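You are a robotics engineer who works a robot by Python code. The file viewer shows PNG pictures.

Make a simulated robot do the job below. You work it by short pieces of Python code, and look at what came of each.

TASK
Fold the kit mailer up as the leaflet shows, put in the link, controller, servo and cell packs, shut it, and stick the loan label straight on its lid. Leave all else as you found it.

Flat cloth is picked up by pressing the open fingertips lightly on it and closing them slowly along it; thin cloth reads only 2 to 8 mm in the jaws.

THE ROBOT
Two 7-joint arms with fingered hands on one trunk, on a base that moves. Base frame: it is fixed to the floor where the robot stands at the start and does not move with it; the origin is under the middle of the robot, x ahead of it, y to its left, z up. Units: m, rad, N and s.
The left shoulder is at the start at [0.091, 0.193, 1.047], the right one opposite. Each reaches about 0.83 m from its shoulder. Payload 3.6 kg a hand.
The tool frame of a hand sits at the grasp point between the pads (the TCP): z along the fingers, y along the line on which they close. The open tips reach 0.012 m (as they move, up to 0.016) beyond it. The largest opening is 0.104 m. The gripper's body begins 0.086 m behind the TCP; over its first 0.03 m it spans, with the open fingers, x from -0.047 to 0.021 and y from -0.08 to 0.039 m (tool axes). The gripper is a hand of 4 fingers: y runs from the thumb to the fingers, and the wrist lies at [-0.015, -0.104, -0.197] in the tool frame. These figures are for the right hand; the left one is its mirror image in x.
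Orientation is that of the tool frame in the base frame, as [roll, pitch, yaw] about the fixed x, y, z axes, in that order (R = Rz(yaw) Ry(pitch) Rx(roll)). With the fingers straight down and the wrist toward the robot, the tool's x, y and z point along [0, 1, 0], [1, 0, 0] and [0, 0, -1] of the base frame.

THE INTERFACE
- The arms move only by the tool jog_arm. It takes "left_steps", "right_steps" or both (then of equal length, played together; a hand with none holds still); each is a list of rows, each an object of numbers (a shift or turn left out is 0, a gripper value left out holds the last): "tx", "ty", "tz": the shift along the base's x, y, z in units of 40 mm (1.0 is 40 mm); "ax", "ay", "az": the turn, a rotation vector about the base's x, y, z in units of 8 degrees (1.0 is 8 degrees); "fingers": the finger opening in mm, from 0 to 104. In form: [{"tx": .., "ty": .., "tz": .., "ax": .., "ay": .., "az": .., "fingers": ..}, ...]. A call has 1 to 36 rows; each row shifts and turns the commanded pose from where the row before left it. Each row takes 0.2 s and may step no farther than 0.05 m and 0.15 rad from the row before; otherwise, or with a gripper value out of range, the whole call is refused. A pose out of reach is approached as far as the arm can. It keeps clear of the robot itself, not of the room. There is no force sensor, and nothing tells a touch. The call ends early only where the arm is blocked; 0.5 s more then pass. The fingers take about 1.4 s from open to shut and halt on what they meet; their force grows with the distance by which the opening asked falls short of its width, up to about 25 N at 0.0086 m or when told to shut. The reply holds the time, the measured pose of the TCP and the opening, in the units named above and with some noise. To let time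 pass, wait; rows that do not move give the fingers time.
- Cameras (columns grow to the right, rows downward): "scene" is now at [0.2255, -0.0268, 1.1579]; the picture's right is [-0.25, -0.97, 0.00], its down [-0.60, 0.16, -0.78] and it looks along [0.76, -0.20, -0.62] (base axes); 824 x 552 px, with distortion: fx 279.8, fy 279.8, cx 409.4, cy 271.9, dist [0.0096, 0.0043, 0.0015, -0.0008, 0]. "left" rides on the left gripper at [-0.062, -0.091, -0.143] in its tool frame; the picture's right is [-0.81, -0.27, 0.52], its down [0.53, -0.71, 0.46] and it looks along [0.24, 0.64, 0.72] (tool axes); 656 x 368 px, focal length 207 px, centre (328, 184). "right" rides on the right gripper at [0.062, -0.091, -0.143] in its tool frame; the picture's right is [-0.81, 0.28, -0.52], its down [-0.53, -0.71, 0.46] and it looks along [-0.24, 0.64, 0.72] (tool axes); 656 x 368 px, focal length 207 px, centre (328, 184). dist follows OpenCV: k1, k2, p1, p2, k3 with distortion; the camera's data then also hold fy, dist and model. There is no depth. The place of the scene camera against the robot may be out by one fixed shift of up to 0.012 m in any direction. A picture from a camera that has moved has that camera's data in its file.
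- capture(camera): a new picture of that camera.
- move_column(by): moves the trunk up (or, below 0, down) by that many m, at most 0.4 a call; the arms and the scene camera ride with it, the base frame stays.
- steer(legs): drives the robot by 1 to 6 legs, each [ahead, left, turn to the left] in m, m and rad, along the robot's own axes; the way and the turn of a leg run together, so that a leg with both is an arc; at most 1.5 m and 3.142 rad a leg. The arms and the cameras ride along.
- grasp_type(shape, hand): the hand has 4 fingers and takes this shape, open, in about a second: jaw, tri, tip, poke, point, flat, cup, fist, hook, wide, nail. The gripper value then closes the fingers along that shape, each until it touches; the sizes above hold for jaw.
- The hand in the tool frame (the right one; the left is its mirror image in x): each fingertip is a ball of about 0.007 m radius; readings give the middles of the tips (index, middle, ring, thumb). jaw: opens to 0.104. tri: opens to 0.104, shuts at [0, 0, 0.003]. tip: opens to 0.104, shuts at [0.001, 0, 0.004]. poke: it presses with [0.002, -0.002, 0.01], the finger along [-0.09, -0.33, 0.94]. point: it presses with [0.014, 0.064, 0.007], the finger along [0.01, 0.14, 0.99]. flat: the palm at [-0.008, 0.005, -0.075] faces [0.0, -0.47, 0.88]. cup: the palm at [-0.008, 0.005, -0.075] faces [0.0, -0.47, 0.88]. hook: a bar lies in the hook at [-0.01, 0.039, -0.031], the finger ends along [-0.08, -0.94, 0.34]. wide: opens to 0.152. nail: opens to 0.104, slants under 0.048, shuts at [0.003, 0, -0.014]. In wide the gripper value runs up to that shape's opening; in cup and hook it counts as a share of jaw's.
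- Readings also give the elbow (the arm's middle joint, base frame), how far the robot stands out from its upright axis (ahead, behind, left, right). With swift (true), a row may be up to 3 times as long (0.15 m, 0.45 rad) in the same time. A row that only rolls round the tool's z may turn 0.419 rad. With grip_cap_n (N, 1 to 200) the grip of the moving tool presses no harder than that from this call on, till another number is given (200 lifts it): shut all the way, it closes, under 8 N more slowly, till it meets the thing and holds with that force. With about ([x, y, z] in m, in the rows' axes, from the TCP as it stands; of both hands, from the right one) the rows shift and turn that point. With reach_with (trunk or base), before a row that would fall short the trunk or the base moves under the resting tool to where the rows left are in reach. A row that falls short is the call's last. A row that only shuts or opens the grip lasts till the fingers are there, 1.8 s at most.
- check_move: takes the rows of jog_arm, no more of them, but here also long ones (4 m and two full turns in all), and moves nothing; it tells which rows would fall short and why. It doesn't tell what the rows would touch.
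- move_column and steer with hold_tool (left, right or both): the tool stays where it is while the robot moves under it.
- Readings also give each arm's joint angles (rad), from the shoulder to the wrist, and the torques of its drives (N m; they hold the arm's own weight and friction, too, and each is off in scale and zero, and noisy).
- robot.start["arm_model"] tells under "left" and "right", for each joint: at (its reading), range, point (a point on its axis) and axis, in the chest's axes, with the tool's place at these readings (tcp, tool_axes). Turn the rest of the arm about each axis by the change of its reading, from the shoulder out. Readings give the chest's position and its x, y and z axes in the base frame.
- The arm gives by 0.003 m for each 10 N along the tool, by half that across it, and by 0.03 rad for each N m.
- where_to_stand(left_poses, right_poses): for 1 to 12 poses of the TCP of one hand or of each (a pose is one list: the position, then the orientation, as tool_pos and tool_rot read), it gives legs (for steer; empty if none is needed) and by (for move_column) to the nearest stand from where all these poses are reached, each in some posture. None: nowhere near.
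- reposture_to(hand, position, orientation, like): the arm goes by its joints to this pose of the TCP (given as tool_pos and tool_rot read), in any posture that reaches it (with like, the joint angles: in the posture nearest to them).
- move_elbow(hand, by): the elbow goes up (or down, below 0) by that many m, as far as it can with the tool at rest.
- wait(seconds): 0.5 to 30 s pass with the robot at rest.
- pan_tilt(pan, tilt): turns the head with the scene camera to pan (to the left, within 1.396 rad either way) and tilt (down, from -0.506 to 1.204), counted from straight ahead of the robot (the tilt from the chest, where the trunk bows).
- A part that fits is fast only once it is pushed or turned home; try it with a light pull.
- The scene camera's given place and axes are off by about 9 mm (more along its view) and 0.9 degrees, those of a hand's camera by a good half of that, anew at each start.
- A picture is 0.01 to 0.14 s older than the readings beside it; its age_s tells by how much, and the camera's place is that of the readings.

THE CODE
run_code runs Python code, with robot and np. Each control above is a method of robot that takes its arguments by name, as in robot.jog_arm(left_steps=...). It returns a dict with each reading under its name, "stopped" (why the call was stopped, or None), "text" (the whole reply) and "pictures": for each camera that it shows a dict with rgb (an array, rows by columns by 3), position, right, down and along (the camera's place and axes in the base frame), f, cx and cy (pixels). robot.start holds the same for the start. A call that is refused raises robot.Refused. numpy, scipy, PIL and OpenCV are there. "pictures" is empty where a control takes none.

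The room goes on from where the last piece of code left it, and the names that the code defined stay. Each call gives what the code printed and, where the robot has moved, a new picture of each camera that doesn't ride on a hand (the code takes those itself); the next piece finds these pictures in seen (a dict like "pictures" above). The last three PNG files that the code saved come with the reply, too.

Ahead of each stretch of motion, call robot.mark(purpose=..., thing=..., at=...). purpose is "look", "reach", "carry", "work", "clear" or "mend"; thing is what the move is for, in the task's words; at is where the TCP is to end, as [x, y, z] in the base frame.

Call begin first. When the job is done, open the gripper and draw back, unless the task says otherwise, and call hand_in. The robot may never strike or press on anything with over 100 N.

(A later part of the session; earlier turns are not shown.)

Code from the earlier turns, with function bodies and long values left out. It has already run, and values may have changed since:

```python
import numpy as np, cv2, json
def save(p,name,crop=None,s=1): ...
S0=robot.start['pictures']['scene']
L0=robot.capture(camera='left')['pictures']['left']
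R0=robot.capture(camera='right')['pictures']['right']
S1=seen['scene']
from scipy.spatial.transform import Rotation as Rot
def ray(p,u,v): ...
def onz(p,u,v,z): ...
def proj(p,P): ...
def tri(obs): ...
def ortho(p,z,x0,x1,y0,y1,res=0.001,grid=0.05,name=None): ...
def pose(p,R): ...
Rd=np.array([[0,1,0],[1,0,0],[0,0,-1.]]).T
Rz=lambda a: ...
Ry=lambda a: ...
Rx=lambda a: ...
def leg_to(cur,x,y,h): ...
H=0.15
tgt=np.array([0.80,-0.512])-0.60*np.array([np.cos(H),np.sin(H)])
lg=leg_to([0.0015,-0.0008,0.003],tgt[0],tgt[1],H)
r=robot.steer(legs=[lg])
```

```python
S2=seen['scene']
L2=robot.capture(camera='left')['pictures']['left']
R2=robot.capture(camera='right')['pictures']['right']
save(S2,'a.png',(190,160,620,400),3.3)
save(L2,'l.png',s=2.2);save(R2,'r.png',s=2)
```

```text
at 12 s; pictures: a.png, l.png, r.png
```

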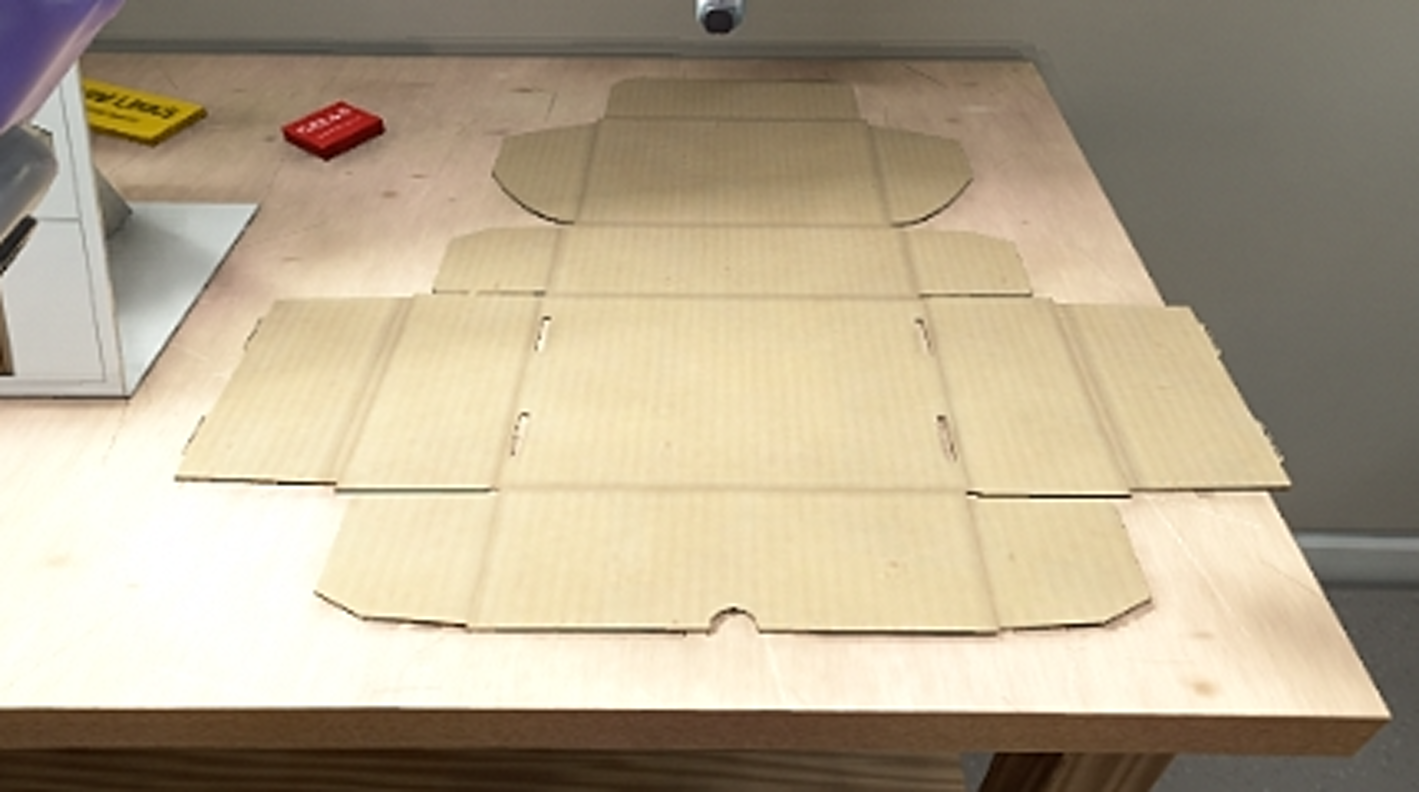

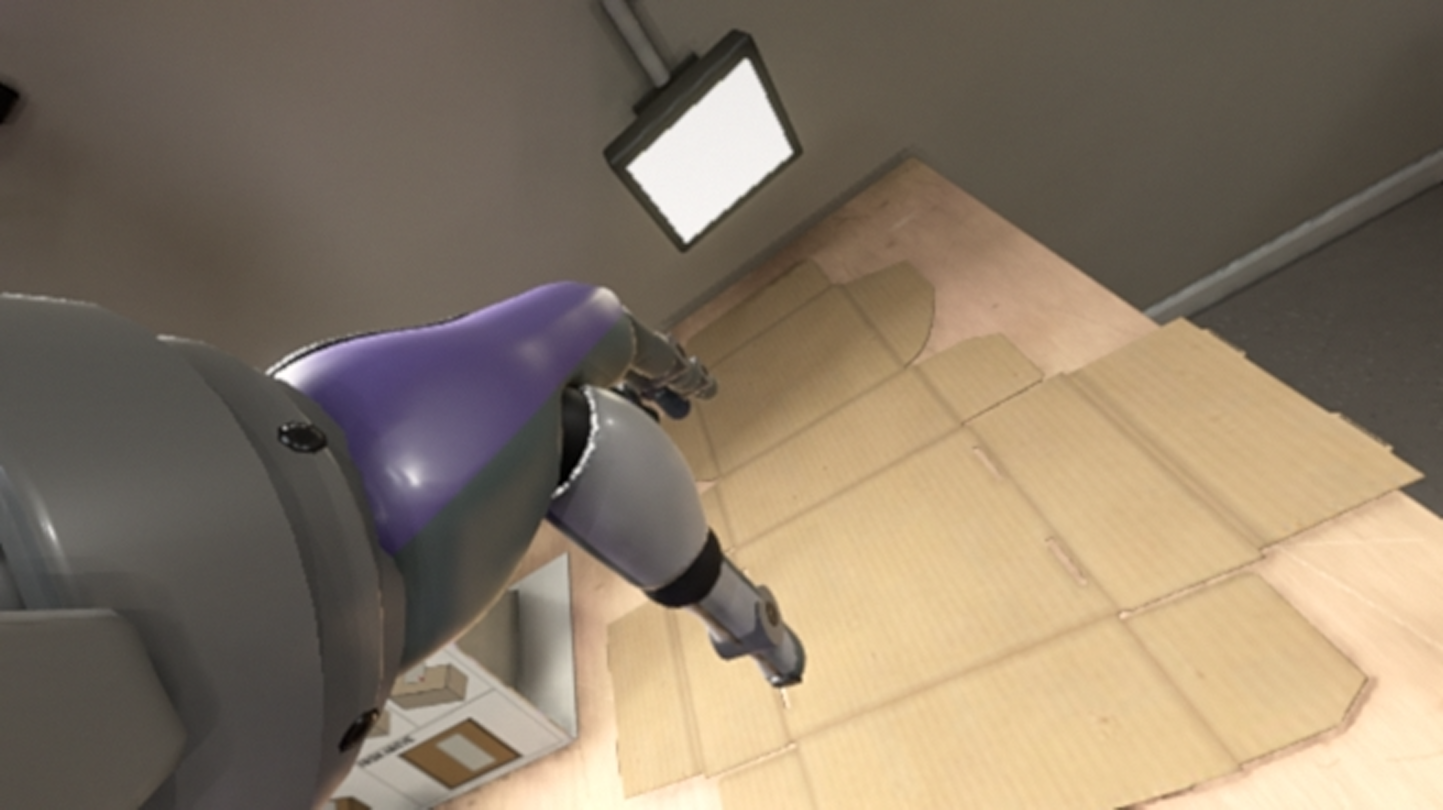

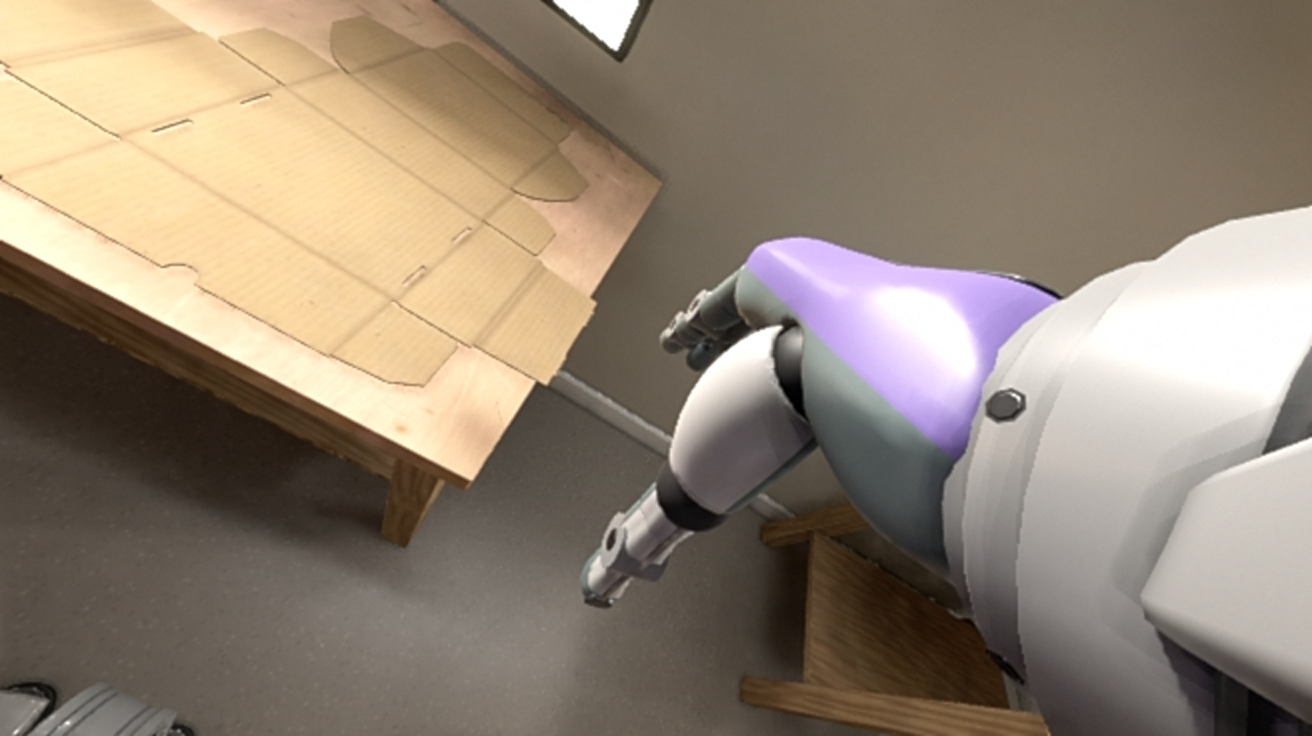

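```python
from scipy.optimize import least_squares
obs={
 'LWn':[('S0',400+214/4,140+484/4),('L0',503.5,150.5),('R0',289,138.5),('S1',490/4,200+713/4),('S2',190+175/3.3,160+477/3.3),('L2',626/2.2,797/2.2)],
 'LWf':[('S0',400+100/4,140+365/4),('L0',442,118),('R0',300,108.5),('S1',182/4,200+671/4),('S2',190+275/3.3,160+300/3.3),('L2',608/2.2,627/2.2)],
 'RWn':[('S0',400+899/4,140+298/4),('S2',190+1291/3.3,160+485/3.3),('L2',1424/2.2,476/2.2),('R2',547/2,385/2)],
 'RWf':[('S0',400+730/4,140+224/4),('S2',190+1190/3.3,160+308/3.3),('L2',1181/2.2,317/2.2),('R2',590/2,296/2)],
 'FL':[('S0',400+455/4,140+426/4),('S1',828/4,200+453/4),('S2',190+497/3.3,160+488/3.3),('L2',795/2.2,744/2.2),('R2',121/2,137/2),('L0',599,86.5)],
 'FR':[('S0',400+741/4,140+350/4),('S1',1092/4,200+237/4),('S2',190+967/3.3,160+491/3.3),('L2',1121/2.2,615/2.2),('R2',391/2,300/2)],
 'BL':[('S1',566/4,200+421/4),('S2',190+546/3.3,160+293/3.3),('R2',282/2,84/2),('S0',400+306/4,140+312/4),('L0',503,63)],
 'BR':[('S2',190+920/3.3,160+295/3.3),('L2',964/2.2,425/2.2),('R2',484/2,220/2),('S0',400+566/4,140+255/4)],
 'ELo':[('S2',190+315/3.3,160+591/3.3),('S0',400+425/4,140+512/4),('L0',604,133),('R0',314,175),('S1',828/4,200+564/4)],
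 'ERo':[('S2',190+1153/3.3,160+598/3.3),('L2',1368/2.2,678/2.2),('R2',424/2,385/2)],
 'TC':[('S2',190+1389/3.3,160+717/3.3),('R2',470/2,483/2),('S0',400+1067/4,140+387/4)],
 'TB':[('S2',190+1032/3.3,160+62/3.3),('R2',660/2,181/2),('L2',912/2.2,158/2.2),('S0',400+428/4,140+99/4),('S1',660/4,200+110/4)],
}
pics=dict(S0=S0,S1=S1,S2=S2,L0=L0,L2=L2,R0=R0,R2=R2)
def corr(p,c):
    M=np.array([p['right'],p['down'],p['along']],float).T
    U,_,Vt=np.linalg.svd(M);M=U@Vt
    q=dict(p);q['position']=np.array(p['position'])+M@c[:3]
    M2=M@Rot.from_rotvec(c[3:]).as_matrix();q['right'],q['down'],q['along']=M2.T
    return q
names=list(obs)
X0=np.array([tri([(pics[a],u-0.4,v-0.4) for a,u,v in obs[n]])[0] for n in names])
def res(x):
    C={'S':x[:6],'L':x[6:12],'R':x[12:18]};z=x[18];XY=x[19:].reshape(-1,2);o=[]
    P={k:corr(p,C[k[0]]) for k,p in pics.items()}
    for i,n in enumerate(names):
        for a,u,v in obs[n]:
            o+=list((proj(P[a],[*XY[i],z-(0.002 if n[0]=='T' else 0)])-[u-0.4,v-0.4])/0.6)
    o+=list(x[:3]/0.007)+list(x[3:6]/0.01)+list(x[6:9]/0.003)+list(x[9:12]/0.006)+list(x[12:15]/0.003)+list(x[15:18]/0.006)
    return np.array(o)
sol=least_squares(res,np.r_[np.zeros(18),0.79,X0[:,:2].ravel()],loss='soft_l1')
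x=sol.x;print(x[:18].reshape(3,6).round(4),x[18],np.std(sol.fun), np.sqrt(np.diag(np.linalg.inv(sol.jac.T@sol.jac)))[:21].round(4))
CAL={'scene':x[:6],'left':x[6:12],'right':x[12:18]}
PT=dict(zip(names,x[19:].reshape(-1,2)))
O=(PT['FL']+PT['FR']+PT['BL']+PT['BR'])/4
d=PT['LWn']-PT['RWn'];print('O',O,'ang',np.arctan2(d[1],d[0])-np.pi/2)
a=np.arctan2(d[1],d[0])-np.pi/2
for n in names: print(n,(Rz(-np.degrees(a))[:2,:2]@(PT[n]-O)).round(4))
```

```text
[[-0.0052 -0.0019 -0.0015  0.0004  0.0071 -0.0021]
 [ 0.0004  0.0041 -0.0013  0.0007  0.0041 -0.0016]
 [-0.001   0.009  -0.0036 -0.0093 -0.0011  0.0029]] 0.7959973816095275 1.1003812560921722 [0.0017 0.0026 0.0018 0.002  0.0018 0.0011 0.0023 0.0022 0.0022 0.0032
 0.0036 0.0021 0.0021 0.0035 0.0029 0.0059 0.0037 0.0036 0.0029 0.0011
 0.0012]
O [ 0.79501588 -0.50965595] ang 0.147765474677499
LWn [-0.0709  0.2774]
LWf [0.0679 0.2787]
RWn [-0.0709 -0.2801]
RWf [ 0.0704 -0.2796]
FL [-0.0777  0.1163]
FR [-0.0785 -0.1166]
BL [0.0779 0.1168]
BR [ 0.0783 -0.1165]
ELo [-0.1374  0.1864]
ERo [-0.1373 -0.1881]
TC [-0.1903 -0.267 ]
TB [ 0.4173 -0.2645]
at 12 s; pictures: none, as the robot has not moved
```

```python
WO=np.array([0.7950,-0.5097,0.794]);WA=0.1478;WR=Rz(np.degrees(WA))
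def w2b(p): return np.asarray(p,float)@WR.T+WO
def b2w(p): return (np.asarray(p,float)-WO)@WR
def inW(p,cam):
    q=corr(p,CAL[cam]);q['position']=b2w(q['position'])
    for k in('right','down','along'): q[k]=q[k]@WR
    q['raw']=p;q['cam']=cam
    return q
def cap(cam): return inW(robot.capture(camera=cam)['pictures'][cam],cam)
ortho(inW(S2,'scene'),0.002,-0.22,0.44,-0.32,0.32,res=0.0006,name='a.png')
ortho(inW(L2,'left'),0.002,-0.22,0.44,-0.32,0.32,res=0.0006,name='b.png')
# leaflet rectified from L0 and S0
Ls=inW(S0,'scene');Ll=inW(L0,'left');Lr=inW(R0,'right')
TR=tri([(Ls,395,111),(Ll,358.5,1.5)])[0];BR_=tri([(Ls,421.5,252),(Ll,452,152),(Lr,277,114.5)])[0];BL_=onz(Ls,211.5,304,BR_[2]);print(TR,BR_,BL_)
def rect(p):
    a,b=np.meshgrid(np.linspace(0,1,700),np.linspace(1,0,500))
    P=BL_+a[...,None]*(BR_-BL_)+b[...,None]*(TR-BR_)
    uv=proj(p,P).astype(np.float32);return cv2.remap(p['rgb'],uv[...,0],uv[...,1],cv2.INTER_CUBIC)
save(np.hstack([rect(Ls),rect(Ll)]),'c.png',s=1.3)
```

```text
[0.1355 0.3279 0.263 ] [-0.0112  0.3257 -0.0015] [-0.01280693  0.7493026  -0.0015    ]
at 12 s; pictures: a.png, b.png, c.png
```

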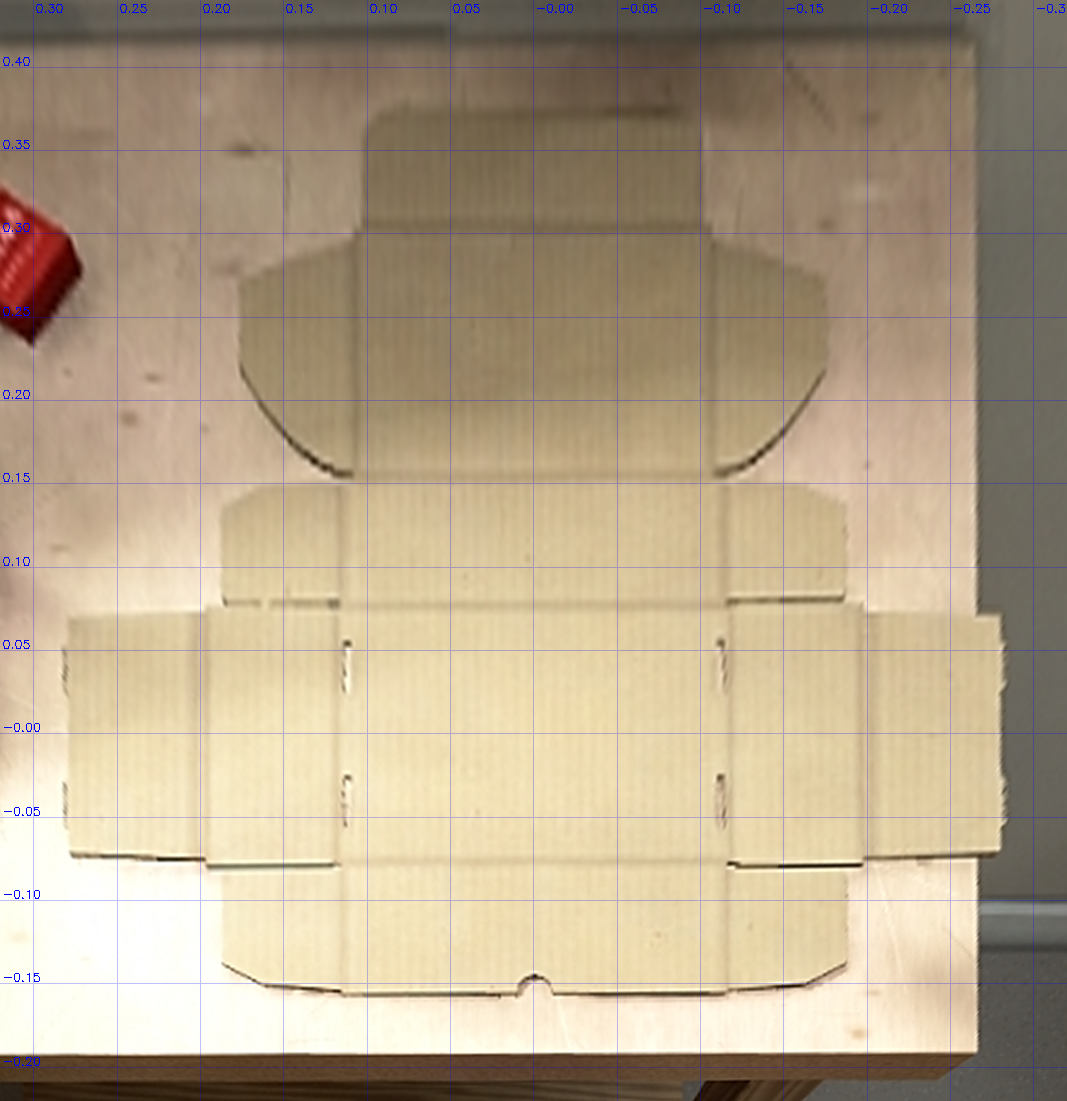

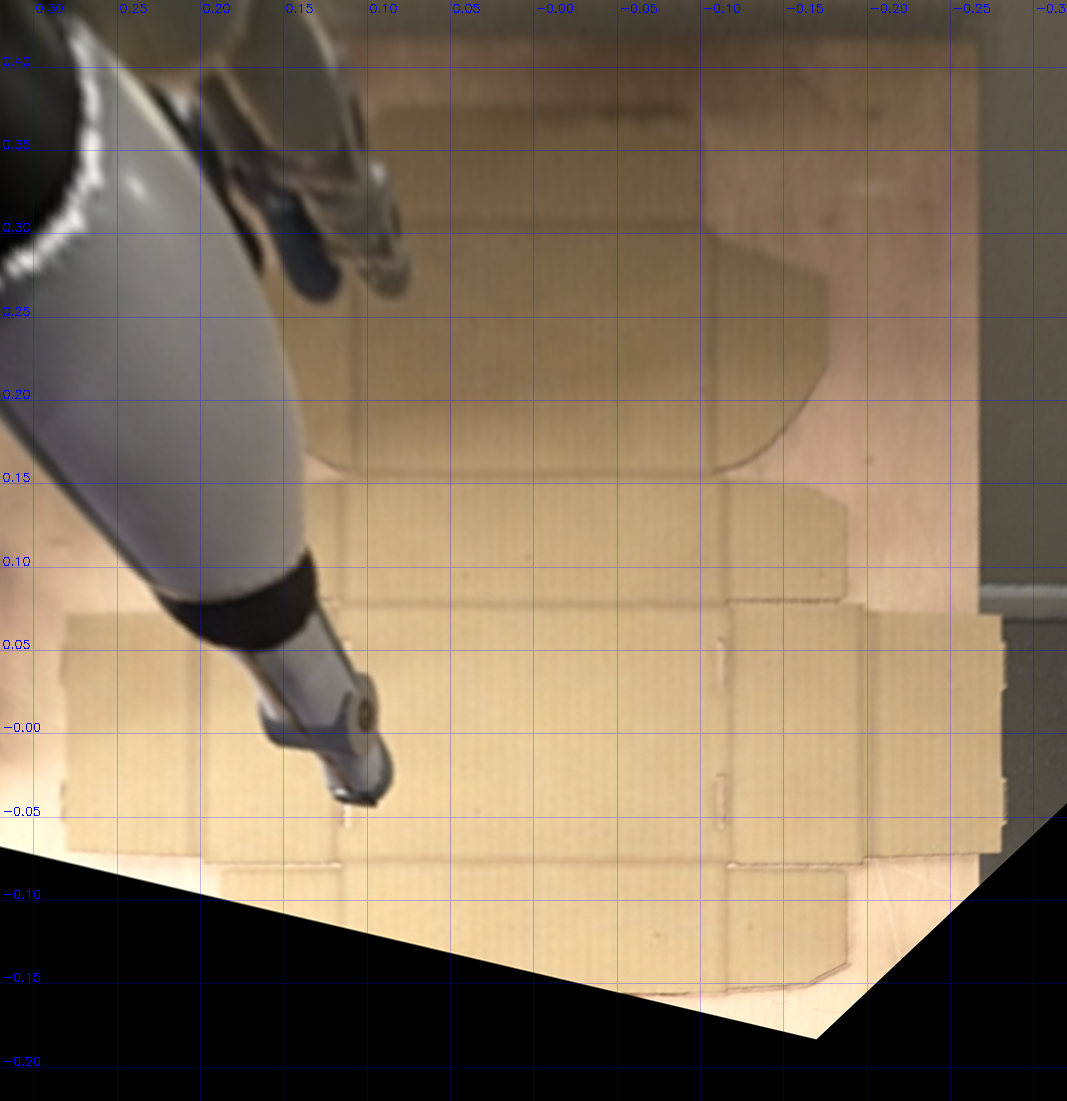

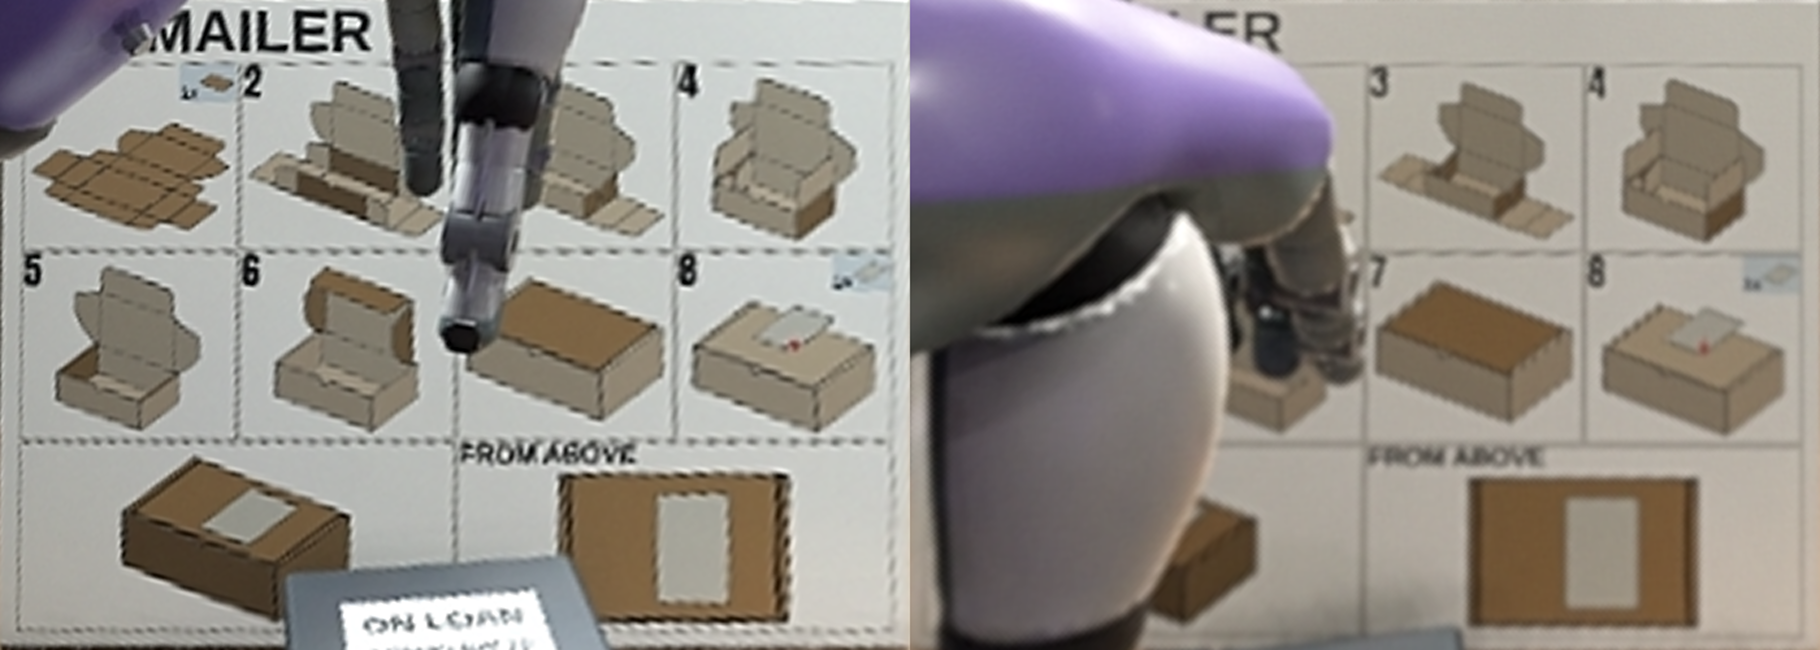

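```python
from scipy.interpolate import PchipInterpolator
from scipy.spatial.transform import Slerp
AM=robot.start['arm_model']
LAST=r
def meas(h,r=None):
    r=r or LAST
    return b2w(r[h+'_tool_pos']),WR.T@Rot.from_euler('xyz',r[h+'_tool_rot']).as_matrix()
CMD={h:list(meas(h)) for h in('left','right')}
GR={'left':104.,'right':104.}
def sync(*hs):
    for h in hs or('left','right'): CMD[h]=list(meas(h))
def fk(h,q,r=None):
    r=r or LAST;m=AM[h];R=np.eye(3);t=np.zeros(3);pts=[];axs=[]
    for i in range(7):
        a=np.array(m['axis'][i]);a/=np.linalg.norm(a);p=np.array(m['point'][i])
        pts.append(R@p+t);axs.append(R@a)
        Ri=Rot.from_rotvec(a*(q[i]-m['at'][i])).as_matrix();t=t+R@(p-Ri@p);R=R@Ri
    C=WR.T@np.array(r['chest axes']).T;c=b2w(r['chest position'])
    return C@(R@np.array(m['tcp'])+t)+c,C@R@np.array(m['tool_axes']).T,np.array(pts)@C.T+c,np.array(axs)@C.T
def jac(h,q,r=None):
    p,R,pts,axs=fk(h,q,r);return np.vstack([np.cross(axs,p-pts).T,axs.T])
def rv(A,B): return Rot.from_matrix(A@B.T).as_rotvec()
def dense(h,keys,smooth=True):
    P=[CMD[h][0]];Rs=[CMD[h][1]];G=[GR[h]]
    for k in keys:
        P.append(np.array(k[0],float));Rs.append(k[1] if len(k)>1 and k[1] is not None else Rs[-1]);G.append(k[2] if len(k)>2 and k[2] is not None else G[-1])
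    s=[0]
    for i in range(1,len(P)): s.append(s[-1]+max(np.linalg.norm(P[i]-P[i-1]),np.linalg.norm(rv(Rs[i],Rs[i-1]))/3,abs(G[i]-G[i-1])/3000,1e-5))
    s=np.array(s);u=np.linspace(0,s[-1],400)
    p=PchipInterpolator(s,np.array(P))(u) if smooth else np.stack([np.interp(u,s,np.array(P)[:,i]) for i in range(3)],1)
    sl=Slerp(s,Rot.from_matrix(Rs));Rr=sl(u);g=np.interp(u,s,G)
    ds=np.maximum(np.maximum(np.linalg.norm(np.diff(p,axis=0),axis=1),(Rr[1:]*Rr[:-1].inv()).magnitude()/3),np.abs(np.diff(g))/3000)+1e-9
    return dict(L=np.r_[0,np.cumsum(ds)],u=u,p=p,sl=sl,g=g)
def profile(n,ramp=2):
    w=np.array([min(1,(i+1)/(ramp+1),(n-i)/(ramp+1)) for i in range(n)]);return np.cumsum(w)/w.sum()
def plan(left=None,right=None,v=0.2,smooth=True,ramp=2):
    D={h:dense(h,k,smooth) for h,k in(('left',left),('right',right)) if k}
    Lm=max(d['L'][-1] for d in D.values());n=1
    while np.diff(np.r_[0,profile(n,ramp)]).max()*Lm>min(v*0.2,0.047): n+=1
    f=profile(n,ramp);out={}
    for h,d in D.items():
        u=np.minimum(np.interp(f*d['L'][-1],d['L'],d['u']),d['u'][-1])
        out[h]=[(np.array([np.interp(x,d['u'],d['p'][:,i]) for i in range(3)]),d['sl'](x).as_matrix(),float(np.interp(x,d['u'],d['g']))) for x in u]
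    return out
def torows(h,seq,start=None):
    p0,R0_=start or CMD[h];rows=[]
    for p,R,g in seq:
        d=WR@(p-p0)/0.04;a=np.degrees(WR@rv(R,R0_))/8
        rows.append(dict(tx=float(d[0]),ty=float(d[1]),tz=float(d[2]),ax=float(a[0]),ay=float(a[1]),az=float(a[2]),fingers=round(g,1)));p0,R0_=p,R
    return rows
def status(hs=('left','right')):
    for h in hs:
        p,R=meas(h);print(h,'W',p.round(4),'err mm',((p-CMD[h][0])*1000).round(1),'rot err',np.degrees(rv(R,CMD[h][1])).round(1),'grip',LAST[h+'_grip_width'],'q',LAST[h+'_joint angles'],'elbow',b2w(LAST[h+'_elbow']).round(2))
def play(pl,quiet=False,**kw):
    global LAST
    n=len(next(iter(pl.values())));m=int(np.ceil(n/36));k=int(np.ceil(n/m))
    for i in range(0,n,k):
        a={h+'_steps':torows(h,s[i:i+k]) for h,s in pl.items()}
        LAST=robot.jog_arm(**a,**kw)
        for h,s in pl.items(): CMD[h]=list(s[i:i+k][-1][:2]);GR[h]=s[i:i+k][-1][2]
        if LAST['stopped']:
            print('STOPPED',LAST['stopped']);status(pl.keys());sync(*pl.keys());raise RuntimeError('stopped')
    if not quiet: print('t',LAST['time'],'rows',n);status(pl.keys())
def go(left=None,right=None,v=0.2,smooth=True,ramp=2,quiet=False,**kw): play(plan(left,right,v,smooth,ramp),quiet,**kw)
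def check(left=None,right=None,pl=None):
    pl=pl or plan(left,right,0.25,ramp=0);n=len(next(iter(pl.values())));idx=np.unique(np.linspace(0,n-1,min(n,36)).round().astype(int))
    r=robot.check_move(**{h+'_steps':torows(h,[s[i] for i in idx]) for h,s in pl.items()})
    print(len(idx),'rows:',r['text'][:900]);return r
def mark(purpose,thing,p): robot.mark(purpose=purpose,thing=thing,at=[round(float(v),3) for v in w2b(p)])
def shape(h,s):
    global LAST
    LAST=robot.grasp_type(shape=s,hand=h);GR[h]=152. if s=='wide' else 104.;print(h,s,LAST[h+'_fingertips'],LAST[h+'_grip_width'])
def down(yaw,pitch=0,roll=0): return Rz(yaw)@Ry(-pitch)@Rx(roll)@Rd   # pitch>0: fingers swing forward
for h in('left','right'):
    p,R,pts,ax=fk(h,LAST[h+'_joint angles']);print(h,p.round(4),meas(h)[0].round(4),pts.round(3)[[1,3,5]].tolist())
print(b2w([*LAST['robot x, y, heading'][:2],0]))
rr=check(left=[([-0.01,0.103,0.06],down(-80),60),([-0.01,0.103,0.01]),([-0.157,-0.013,0.01])],
 right=[([-0.25,-0.42,0.15],down(60,20)),([-0.29,-0.40,0.0],down(90,10))])
print(rr.keys())
```

```text
left [-0.0061  0.008   0.2464] [-0.005   0.0066  0.2465] [[-0.509, 0.191, 0.254], [-0.197, 0.221, 0.253], [-0.11, 0.022, 0.444]]
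right [-0.2053 -0.3185  0.2488] [-0.2053 -0.3194  0.2487] [[-0.505, -0.194, 0.253], [-0.481, -0.505, 0.286], [-0.31, -0.335, 0.446]]
[-0.59753018 -0.0048592  -0.794     ]
Traceback (most recent call last):
  File "code12", line 67, in check
    pl=pl or plan(left,right,0.25,ramp=0);n=len(next(iter(pl.values())));idx=np.unique(np.linspace(0,n-1,min(n,36)).round().astype(int))
             ~~~~^^^^^^^^^^^^^^^^^^^^^^^^
  File "code12", line 38, in plan
    D={h:dense(h,k,smooth) for h,k in(('left',left),('right',right)) if k}
         ~~~~~^^^^^^^^^^^^
  File "code12", line 29, in dense
    for i in range(1,len(P)): s.append(s[-1]+max(np.linalg.norm(P[i]-P[i-1]),np.linalg.norm(rv(Rs[i],Rs[i-1]))/3,abs(G[i]-G[i-1])/3000,1e-5))
                                                                                            ~~^^^^^^^^^^^^^^^
  File "code12", line 23, in rv
    def rv(A,B): return Rot.from_matrix(A@B.T).as_rotvec()
                                        ~^~~~
ValueError: matmul: Input operand 0 does not have enough dimensions (has 0, gufunc core with signature (n?,k),(k,m?)->(n?,m?) requires 1)
at 12 s; pictures: none, as the robot has not moved
```

```python
_dense=dense
def dense(h,keys,smooth=True): return _dense(h,[(k,) if np.isscalar(k[0]) else k for k in keys],smooth)
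rr=check(left=[([-0.01,0.103,0.06],down(-80),60),[-0.01,0.103,0.01],[-0.157,-0.013,0.01]],
 right=[([-0.25,-0.42,0.15],down(60,20)),([-0.29,-0.40,0.0],down(90,10))])
print(rr.keys())
save(inW(R2,'right'),'r.png',(260,90,460,330),4)
```

```text
16 rows: every row is in reach
left fingertips at the last pose, as now bent (base frame): [[0.654, -0.603, 0.801], [0.67, -0.598, 0.8], [0.687, -0.594, 0.804], [0.623, -0.49, 0.802]]
right fingertips at the last pose, as now bent (base frame): [[0.554, -0.892, 0.8], [0.57, -0.889, 0.8], [0.587, -0.887, 0.804], [0.576, -1.005, 0.781]]
dict_keys(['stopped', 'text', 'every row is in reach', 'left fingertips at the last pose, as now bent (base frame)', 'right fingertips at the last pose, as now bent (base frame)', 'pictures'])
at 12 s; pictures: scene, r.png
```

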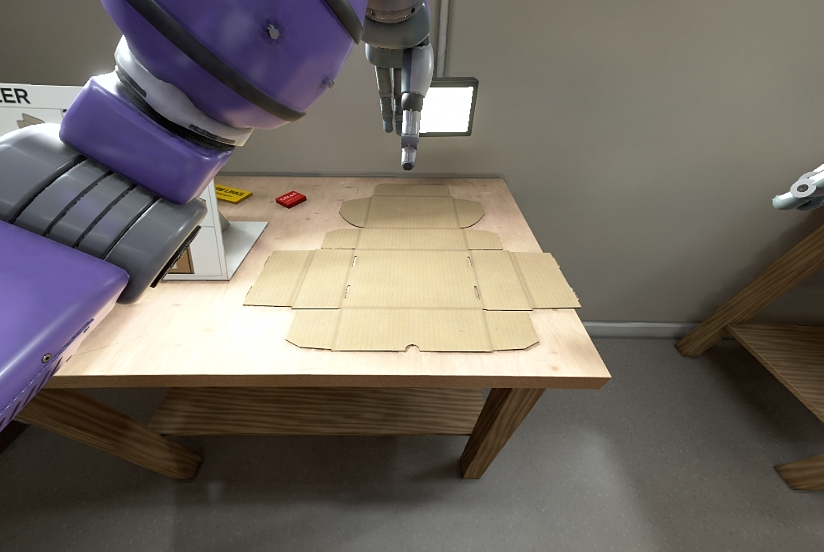

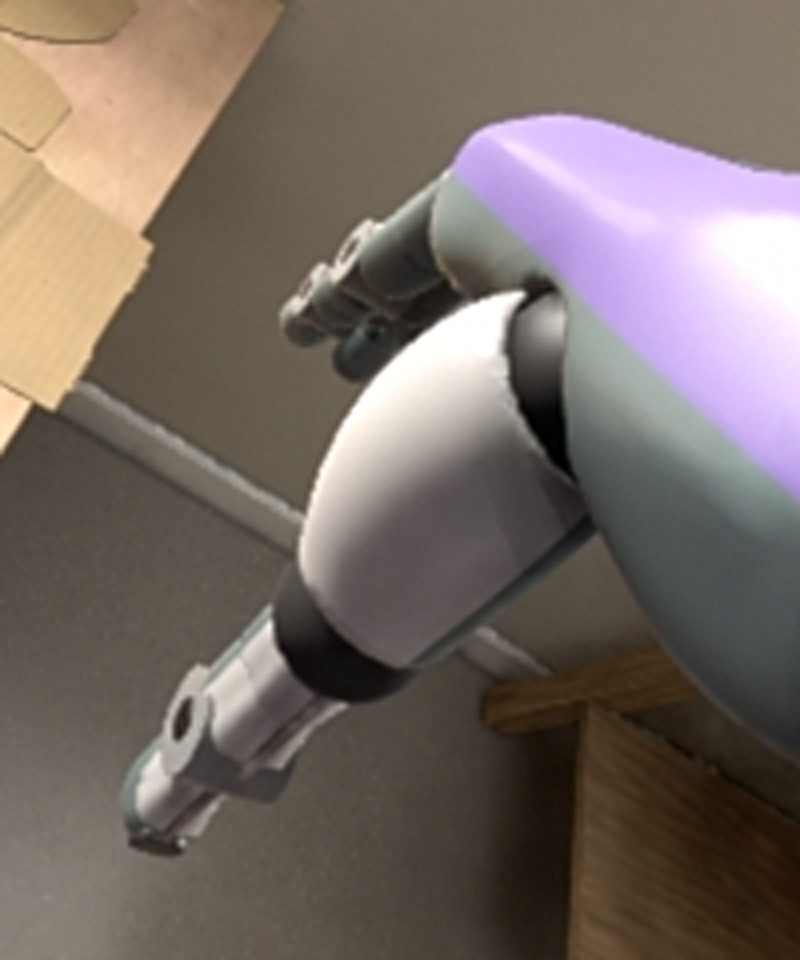

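```python
mark('reach','kit mailer blank',[-0.012,0.103,0.024])
shape('right','flat')
go(left=[([-0.012,0.095,0.10],down(-70),70),([-0.012,0.103,0.024],down(-85),60)],
   right=[([-0.25,-0.36,0.16],down(75,5),104)])
print(LAST['left_fingertips'],LAST['left_joint torques'])
A=cap('left');save(A,'l.png',s=2);B=cap('right');save(B,'r.png',s=2)
```

```text
right flat [[0.0107, 0.0921, -0.0195], [-0.0104, 0.1027, -0.017], [-0.0327, 0.0947, -0.0201], [0.0476, 0.053, -0.0448]] 0.0
t 16.6 rows 15
left W [-0.0109  0.1018  0.0249] err mm [ 1.1 -1.2  0.9] rot err [-0.1  0.3 -0. ] grip 0.0598 q [1.686, 0.524, -0.798, 1.354, 1.518, -1.506, -0.859] elbow [-0.25  0.33  0.14]
right W [-0.2483 -0.361   0.1609] err mm [ 1.7 -1.   0.9] rot err [-0.2 -0.   0.2] grip 0.0 q [0.534, 1.213, 0.735, 1.958, 2.098, -1.841, -0.785] elbow [-0.49 -0.49  0.17]
[[-0.0053, 0.0376, 0.0037], [0.0109, 0.0368, 0.003], [0.0275, 0.0383, 0.0003], [-0.0004, -0.0367, 0.0027]] [23.57, 1.53, 4.44, 3.43, 0.17, 0.3, 0.13]
at 17 s; pictures: scene, l.png, r.png
```

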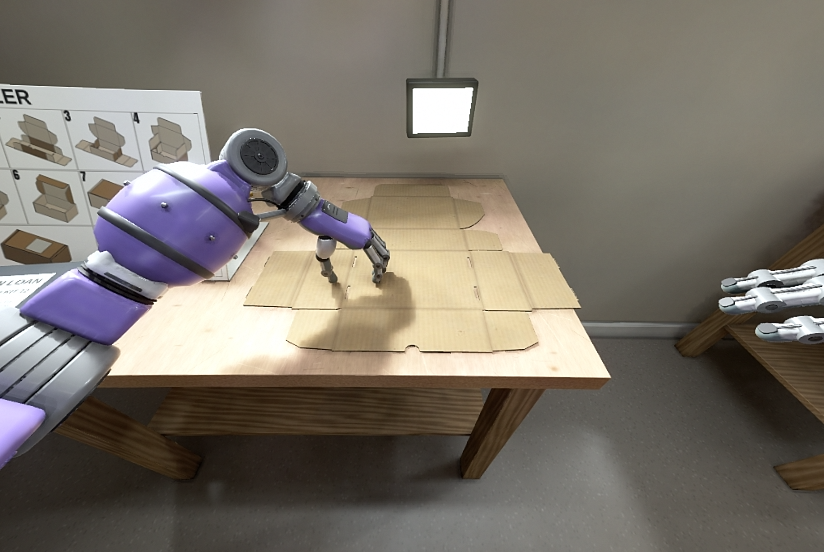

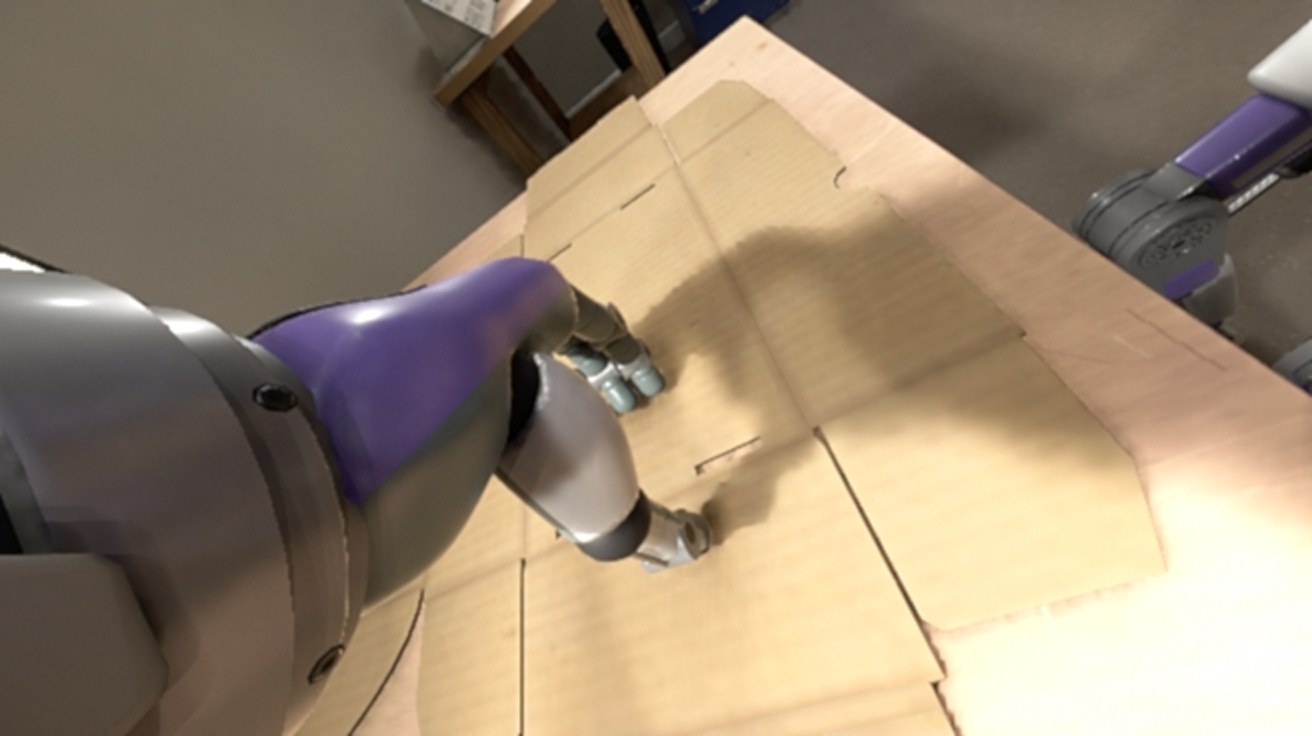

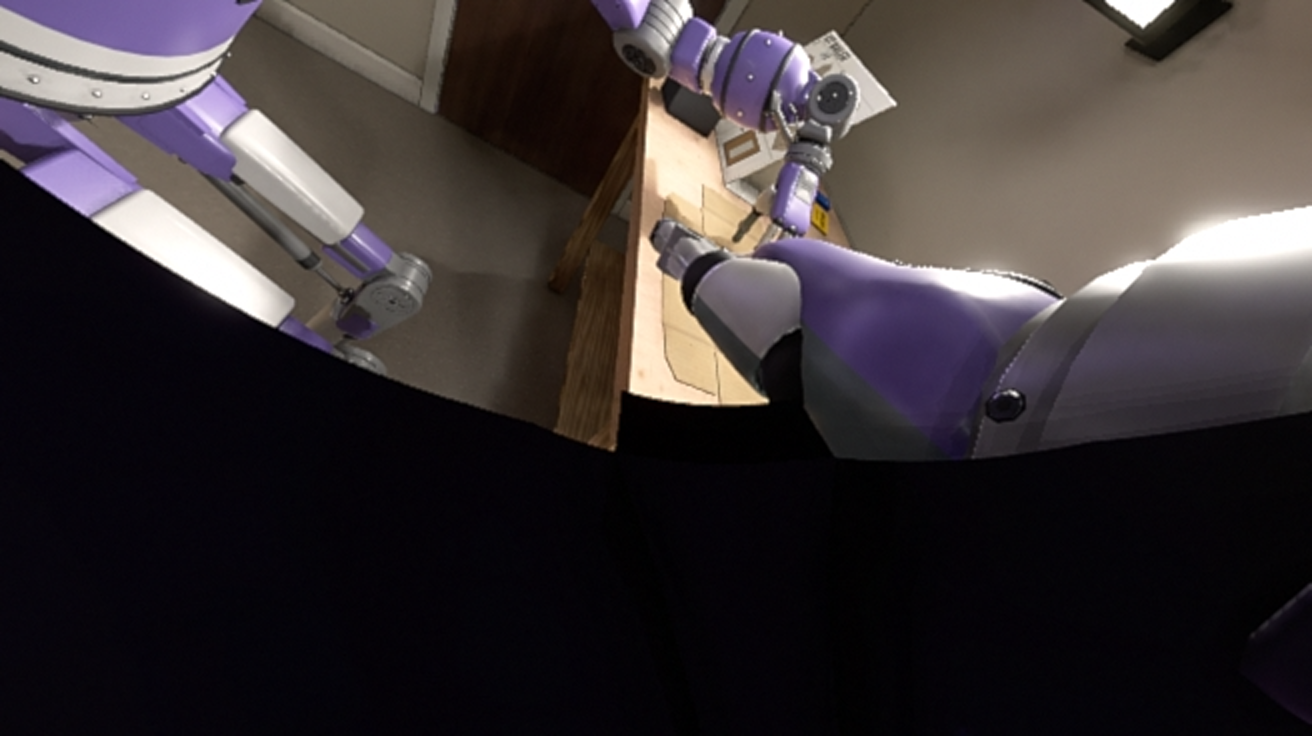

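```python
print(onz(A,819/2,428/2,0.002),onz(A,1166/2,571/2,0.002),onz(A,522/2,560/2,0.002),onz(A,1024/2,334/2,0.002))
def force(h,r0,r1=None):
    r1=r1 or LAST
    J=jac(h,r1[h+'_joint angles'],r1)[:3];dt=np.array(r1[h+'_joint torques'])-np.array(r0[h+'_joint torques'])
    w=1/np.array([0.3,0.2,0.2,0.15,0.06,0.05,0.04])
    return np.linalg.lstsq(J.T*w[:,None],dt*w,rcond=None)[0].round(1)
ref=LAST
for z in (0.014,0.011,0.008,0.005):
    go(left=[[-0.012,0.103,z]],v=0.06,ramp=0,quiet=True)
    p,R=meas('left');F=force('left',ref);print(z,(p-CMD['left'][0]).round(4),F,LAST['left_fingertips'],LAST['left_joint torques'])
    if F[2]<-6: break
```

```text
[-0.07451773  0.11809067  0.002     ] [-0.13240209  0.18924169  0.002     ] [0.08544392 0.11804063 0.002     ] [-0.149596    0.11715788  0.002     ]
0.014 [ 0.0009 -0.0008  0.0071] [  0.5  -0.5 -12.5] [[-0.0053, 0.0376, 0.0037], [0.0109, 0.0368, 0.003], [0.0275, 0.0383, 0.0003], [-0.0003, -0.0379, 0.0036]] [15.08, 1.99, 1.84, 2.0, -0.96, -0.29, -0.03]
at 17 s; pictures: scene
```

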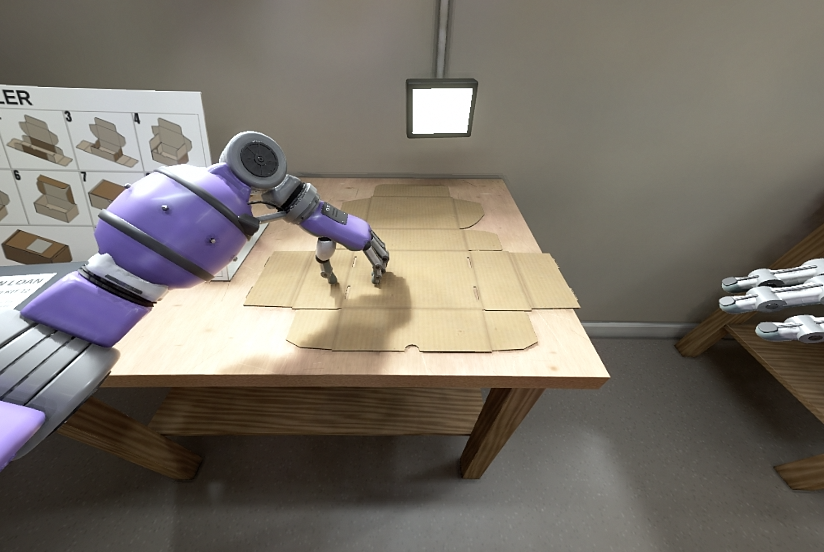

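```python
A2=cap('left')
save(A2,'l.png',(240,20,620,368),3.5)
pics['L3']=A['raw']
obs['FL'].append(('L3',819/2,428/2));obs['ELo'].append(('L3',1166/2,571/2));obs['FR'].append(('L3',678/2,165/2));obs['RWn'].append(('L3',633/2,96/2));obs['TC'].append(('L3',746/2,16/2))
def res2(x):
    C={'S':x[:6],'L':x[6:12],'R':x[12:18]};z=x[18];XY=x[19:-6].reshape(-1,2);o=[];e=x[-6:]
    P={k:corr(p,C[k[0]]) for k,p in pics.items()}
    P['S2']=corr(P['S2'],np.r_[e[:3]*0,e[:3]]);P['L3']=corr(P['L3'],np.r_[e[:3]*0,e[3:]])
    for i,n in enumerate(names):
        for a,u,v in obs[n]:
            o+=list((proj(P[a],[*XY[i],z-(0.002 if n[0]=='T' else 0)])-[u-0.4,v-0.4])/0.6)
    o+=list(x[:3]/0.007)+list(x[3:6]/0.01)+list(x[6:9]/0.004)+list(x[9:12]/0.006)+list(x[12:15]/0.004)+list(x[15:18]/0.006)+list(e/0.002)
    return np.array(o)
for zp in (None,0.8015):
    sol=least_squares(lambda x:np.r_[res2(x),0 if zp is None else (x[18]-zp)/0.0002],np.r_[np.zeros(18),0.79,X0[:,:2].ravel(),np.zeros(6)],loss='soft_l1')
    x=sol.x;print(x[:18].reshape(3,6).round(4),x[18],sol.cost,x[-6:].round(4))
    PT=dict(zip(names,x[19:-6].reshape(-1,2)));O=(PT['FL']+PT['FR']+PT['BL']+PT['BR'])/4
    d=PT['LWn']-PT['RWn'];a=np.arctan2(d[1],d[0])-np.pi/2;print(O,a)
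    print({n:(Rz(-np.degrees(a))[:2,:2]@(PT[n]-O)).round(4).tolist() for n in names})
```

```text
[[-0.0047 -0.0062 -0.002  -0.0015  0.0063 -0.0027]
 [ 0.0005 -0.0005 -0.0013 -0.002   0.0042 -0.0005]
 [ 0.0019  0.0089 -0.0023 -0.006  -0.0013  0.0025]] 0.797718455207085 45.2466653174649 [-0.0012  0.0024 -0.0002  0.0019  0.001   0.0002]
[ 0.79726022 -0.51104692] 0.14889758540985465
{'LWn': [-0.0707, 0.2777], 'LWf': [0.0682, 0.279], 'RWn': [-0.0707, -0.2804], 'RWf': [0.0705, -0.2797], 'FL': [-0.078, 0.1163], 'FR': [-0.0782, -0.1169], 'BL': [0.0778, 0.1171], 'BR': [0.0784, -0.1165], 'ELo': [-0.1367, 0.1875], 'ERo': [-0.1372, -0.1882], 'TC': [-0.1903, -0.2674], 'TB': [0.4162, -0.2642]}
[[-0.0049 -0.009  -0.0041 -0.0012  0.0063 -0.0025]
 [-0.0014 -0.0019 -0.0039 -0.0011  0.0036 -0.0007]
 [ 0.0032  0.0072 -0.0046 -0.0054 -0.0009  0.003 ]] 0.8014878678549516 45.857315367331346 [-0.0014  0.0025 -0.0002  0.0015  0.0012  0.0003]
[ 0.79744943 -0.51079635] 0.14875906542344652
{'LWn': [-0.0707, 0.2776], 'LWf': [0.0682, 0.2789], 'RWn': [-0.0707, -0.2802], 'RWf': [0.0704, -0.2796], 'FL': [-0.078, 0.1163], 'FR': [-0.0781, -0.1168], 'BL': [0.0778, 0.117], 'BR': [0.0783, -0.1165], 'ELo': [-0.1366, 0.1874], 'ERo': [-0.1372, -0.1881], 'TC': [-0.1902, -0.2673], 'TB': [0.4164, -0.2643]}
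at 17 s; pictures: l.png
```

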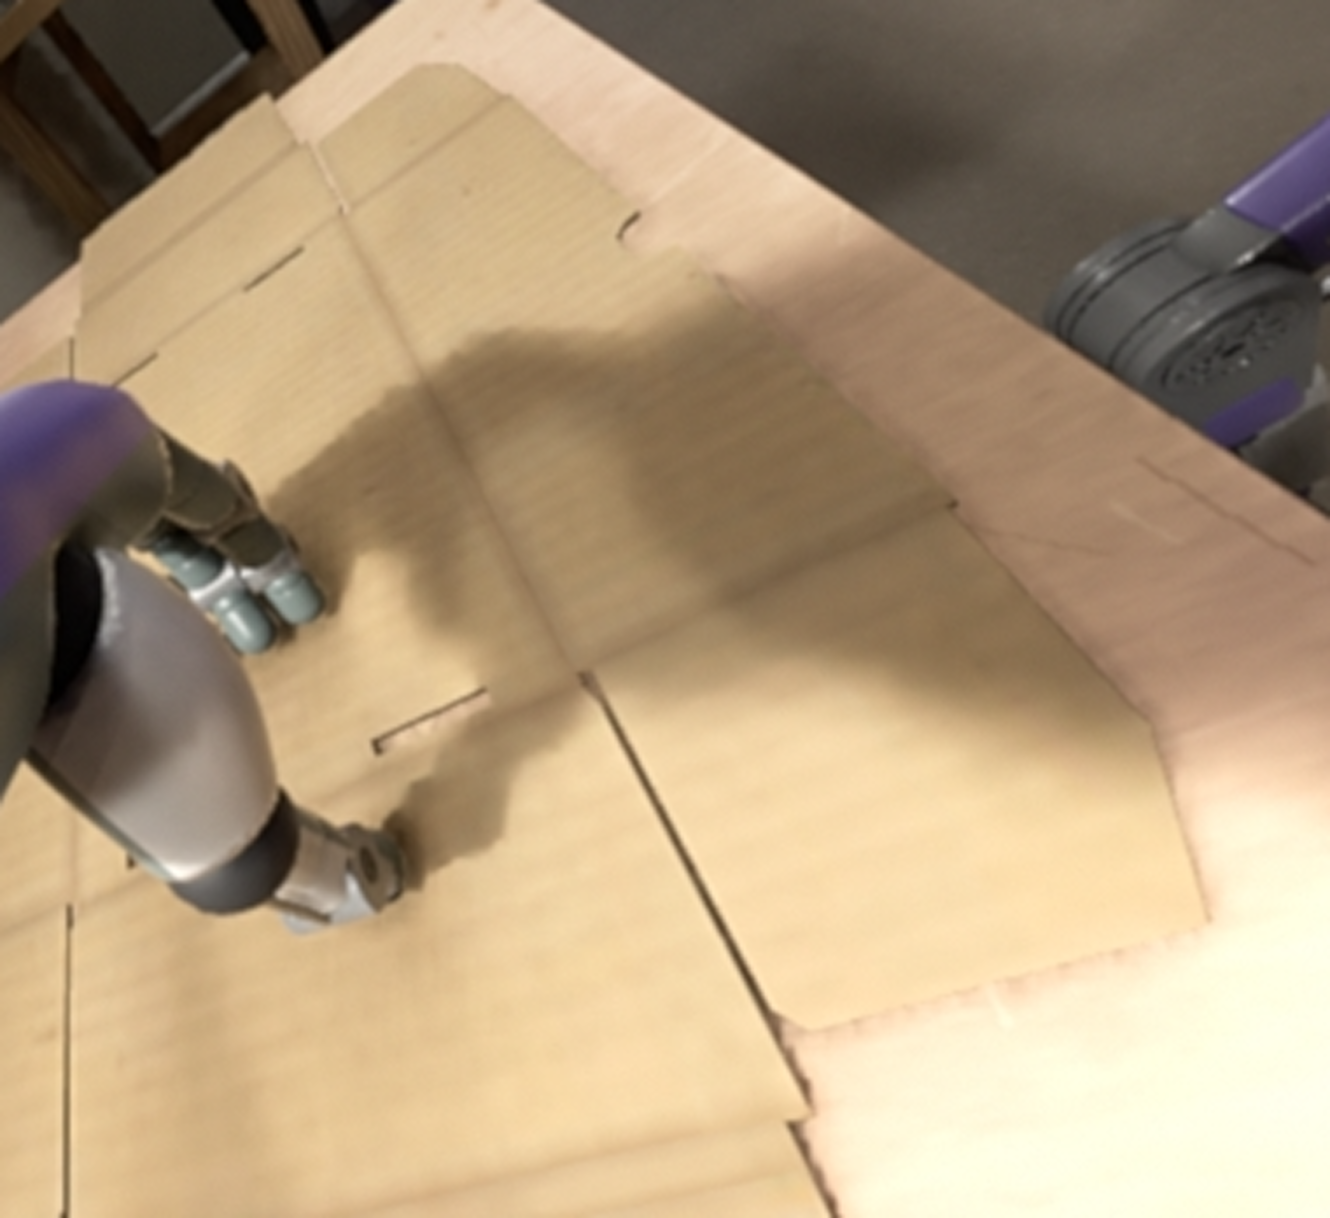

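```python
CAL={'scene':x[:6]+np.r_[0,0,0,x[-6:-3]],'left':x[6:12],'right':x[12:18]}
old={h:(w2b(CMD[h][0]),WR@CMD[h][1]) for h in CMD}
WO=np.array([0.7974,-0.5108,0.800]);WA=0.1488;WR=Rz(np.degrees(WA))
for h in CMD: CMD[h]=[b2w(old[h][0]),WR.T@old[h][1]]
def wrench(h,r0,r1=None):
    r1=r1 or LAST
    J=jac(h,r1[h+'_joint angles'],r1);dt=np.array(r1[h+'_joint torques'])-np.array(r0[h+'_joint torques'])
    w=1/np.array([0.3,0.2,0.2,0.15,0.06,0.05,0.04])
    return np.linalg.lstsq(J.T*w[:,None],dt*w,rcond=None)[0].round(2)
print(wrench('left',ref));status()
mark('work','kit mailer blank',[-0.16,-0.01,0.008])
p=CMD['left'][0].copy()
go(left=[(p+[0,0,0.0],down(-85,-2.5))],v=0.06,ramp=0)
print(wrench('left',ref),LAST['left_fingertips'])
A2=cap('left')
save(A2,'l.png',(240,120,440,320),5)
```

```text
[ -5.86   0.94 -13.9   -0.51  -1.28   0.66]
left W [-0.0132  0.1037  0.0151] err mm [ 0.9 -0.8  7.1] rot err [-0.3 -0.1  0.1] grip 0.0598 q [1.679, 0.525, -0.796, 1.354, 1.515, -1.499, -0.867] elbow [-0.26  0.33  0.13]
right W [-0.2514 -0.3579  0.1548] err mm [1.1 0.4 0.8] rot err [ 0.1 -0.2  0. ] grip 0.0 q [0.534, 1.21, 0.738, 1.958, 2.096, -1.841, -0.782] elbow [-0.49 -0.49  0.15]
t 17.8 rows 2
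left W [-0.0134  0.1024  0.0145] err mm [ 0.7 -2.   6.5] rot err [-1.3 -0.2 -0.1] grip 0.0593 q [1.693, 0.517, -0.81, 1.351, 1.499, -1.511, -0.855] elbow [-0.25  0.33  0.13]
[ -6.34   0.5  -14.56   0.12  -1.14   0.6 ] [[-0.0053, 0.0376, 0.0037], [0.0108, 0.0355, 0.004], [0.0275, 0.0383, 0.0003], [-0.0003, -0.0379, 0.0036]]
at 18 s; pictures: scene, l.png
```

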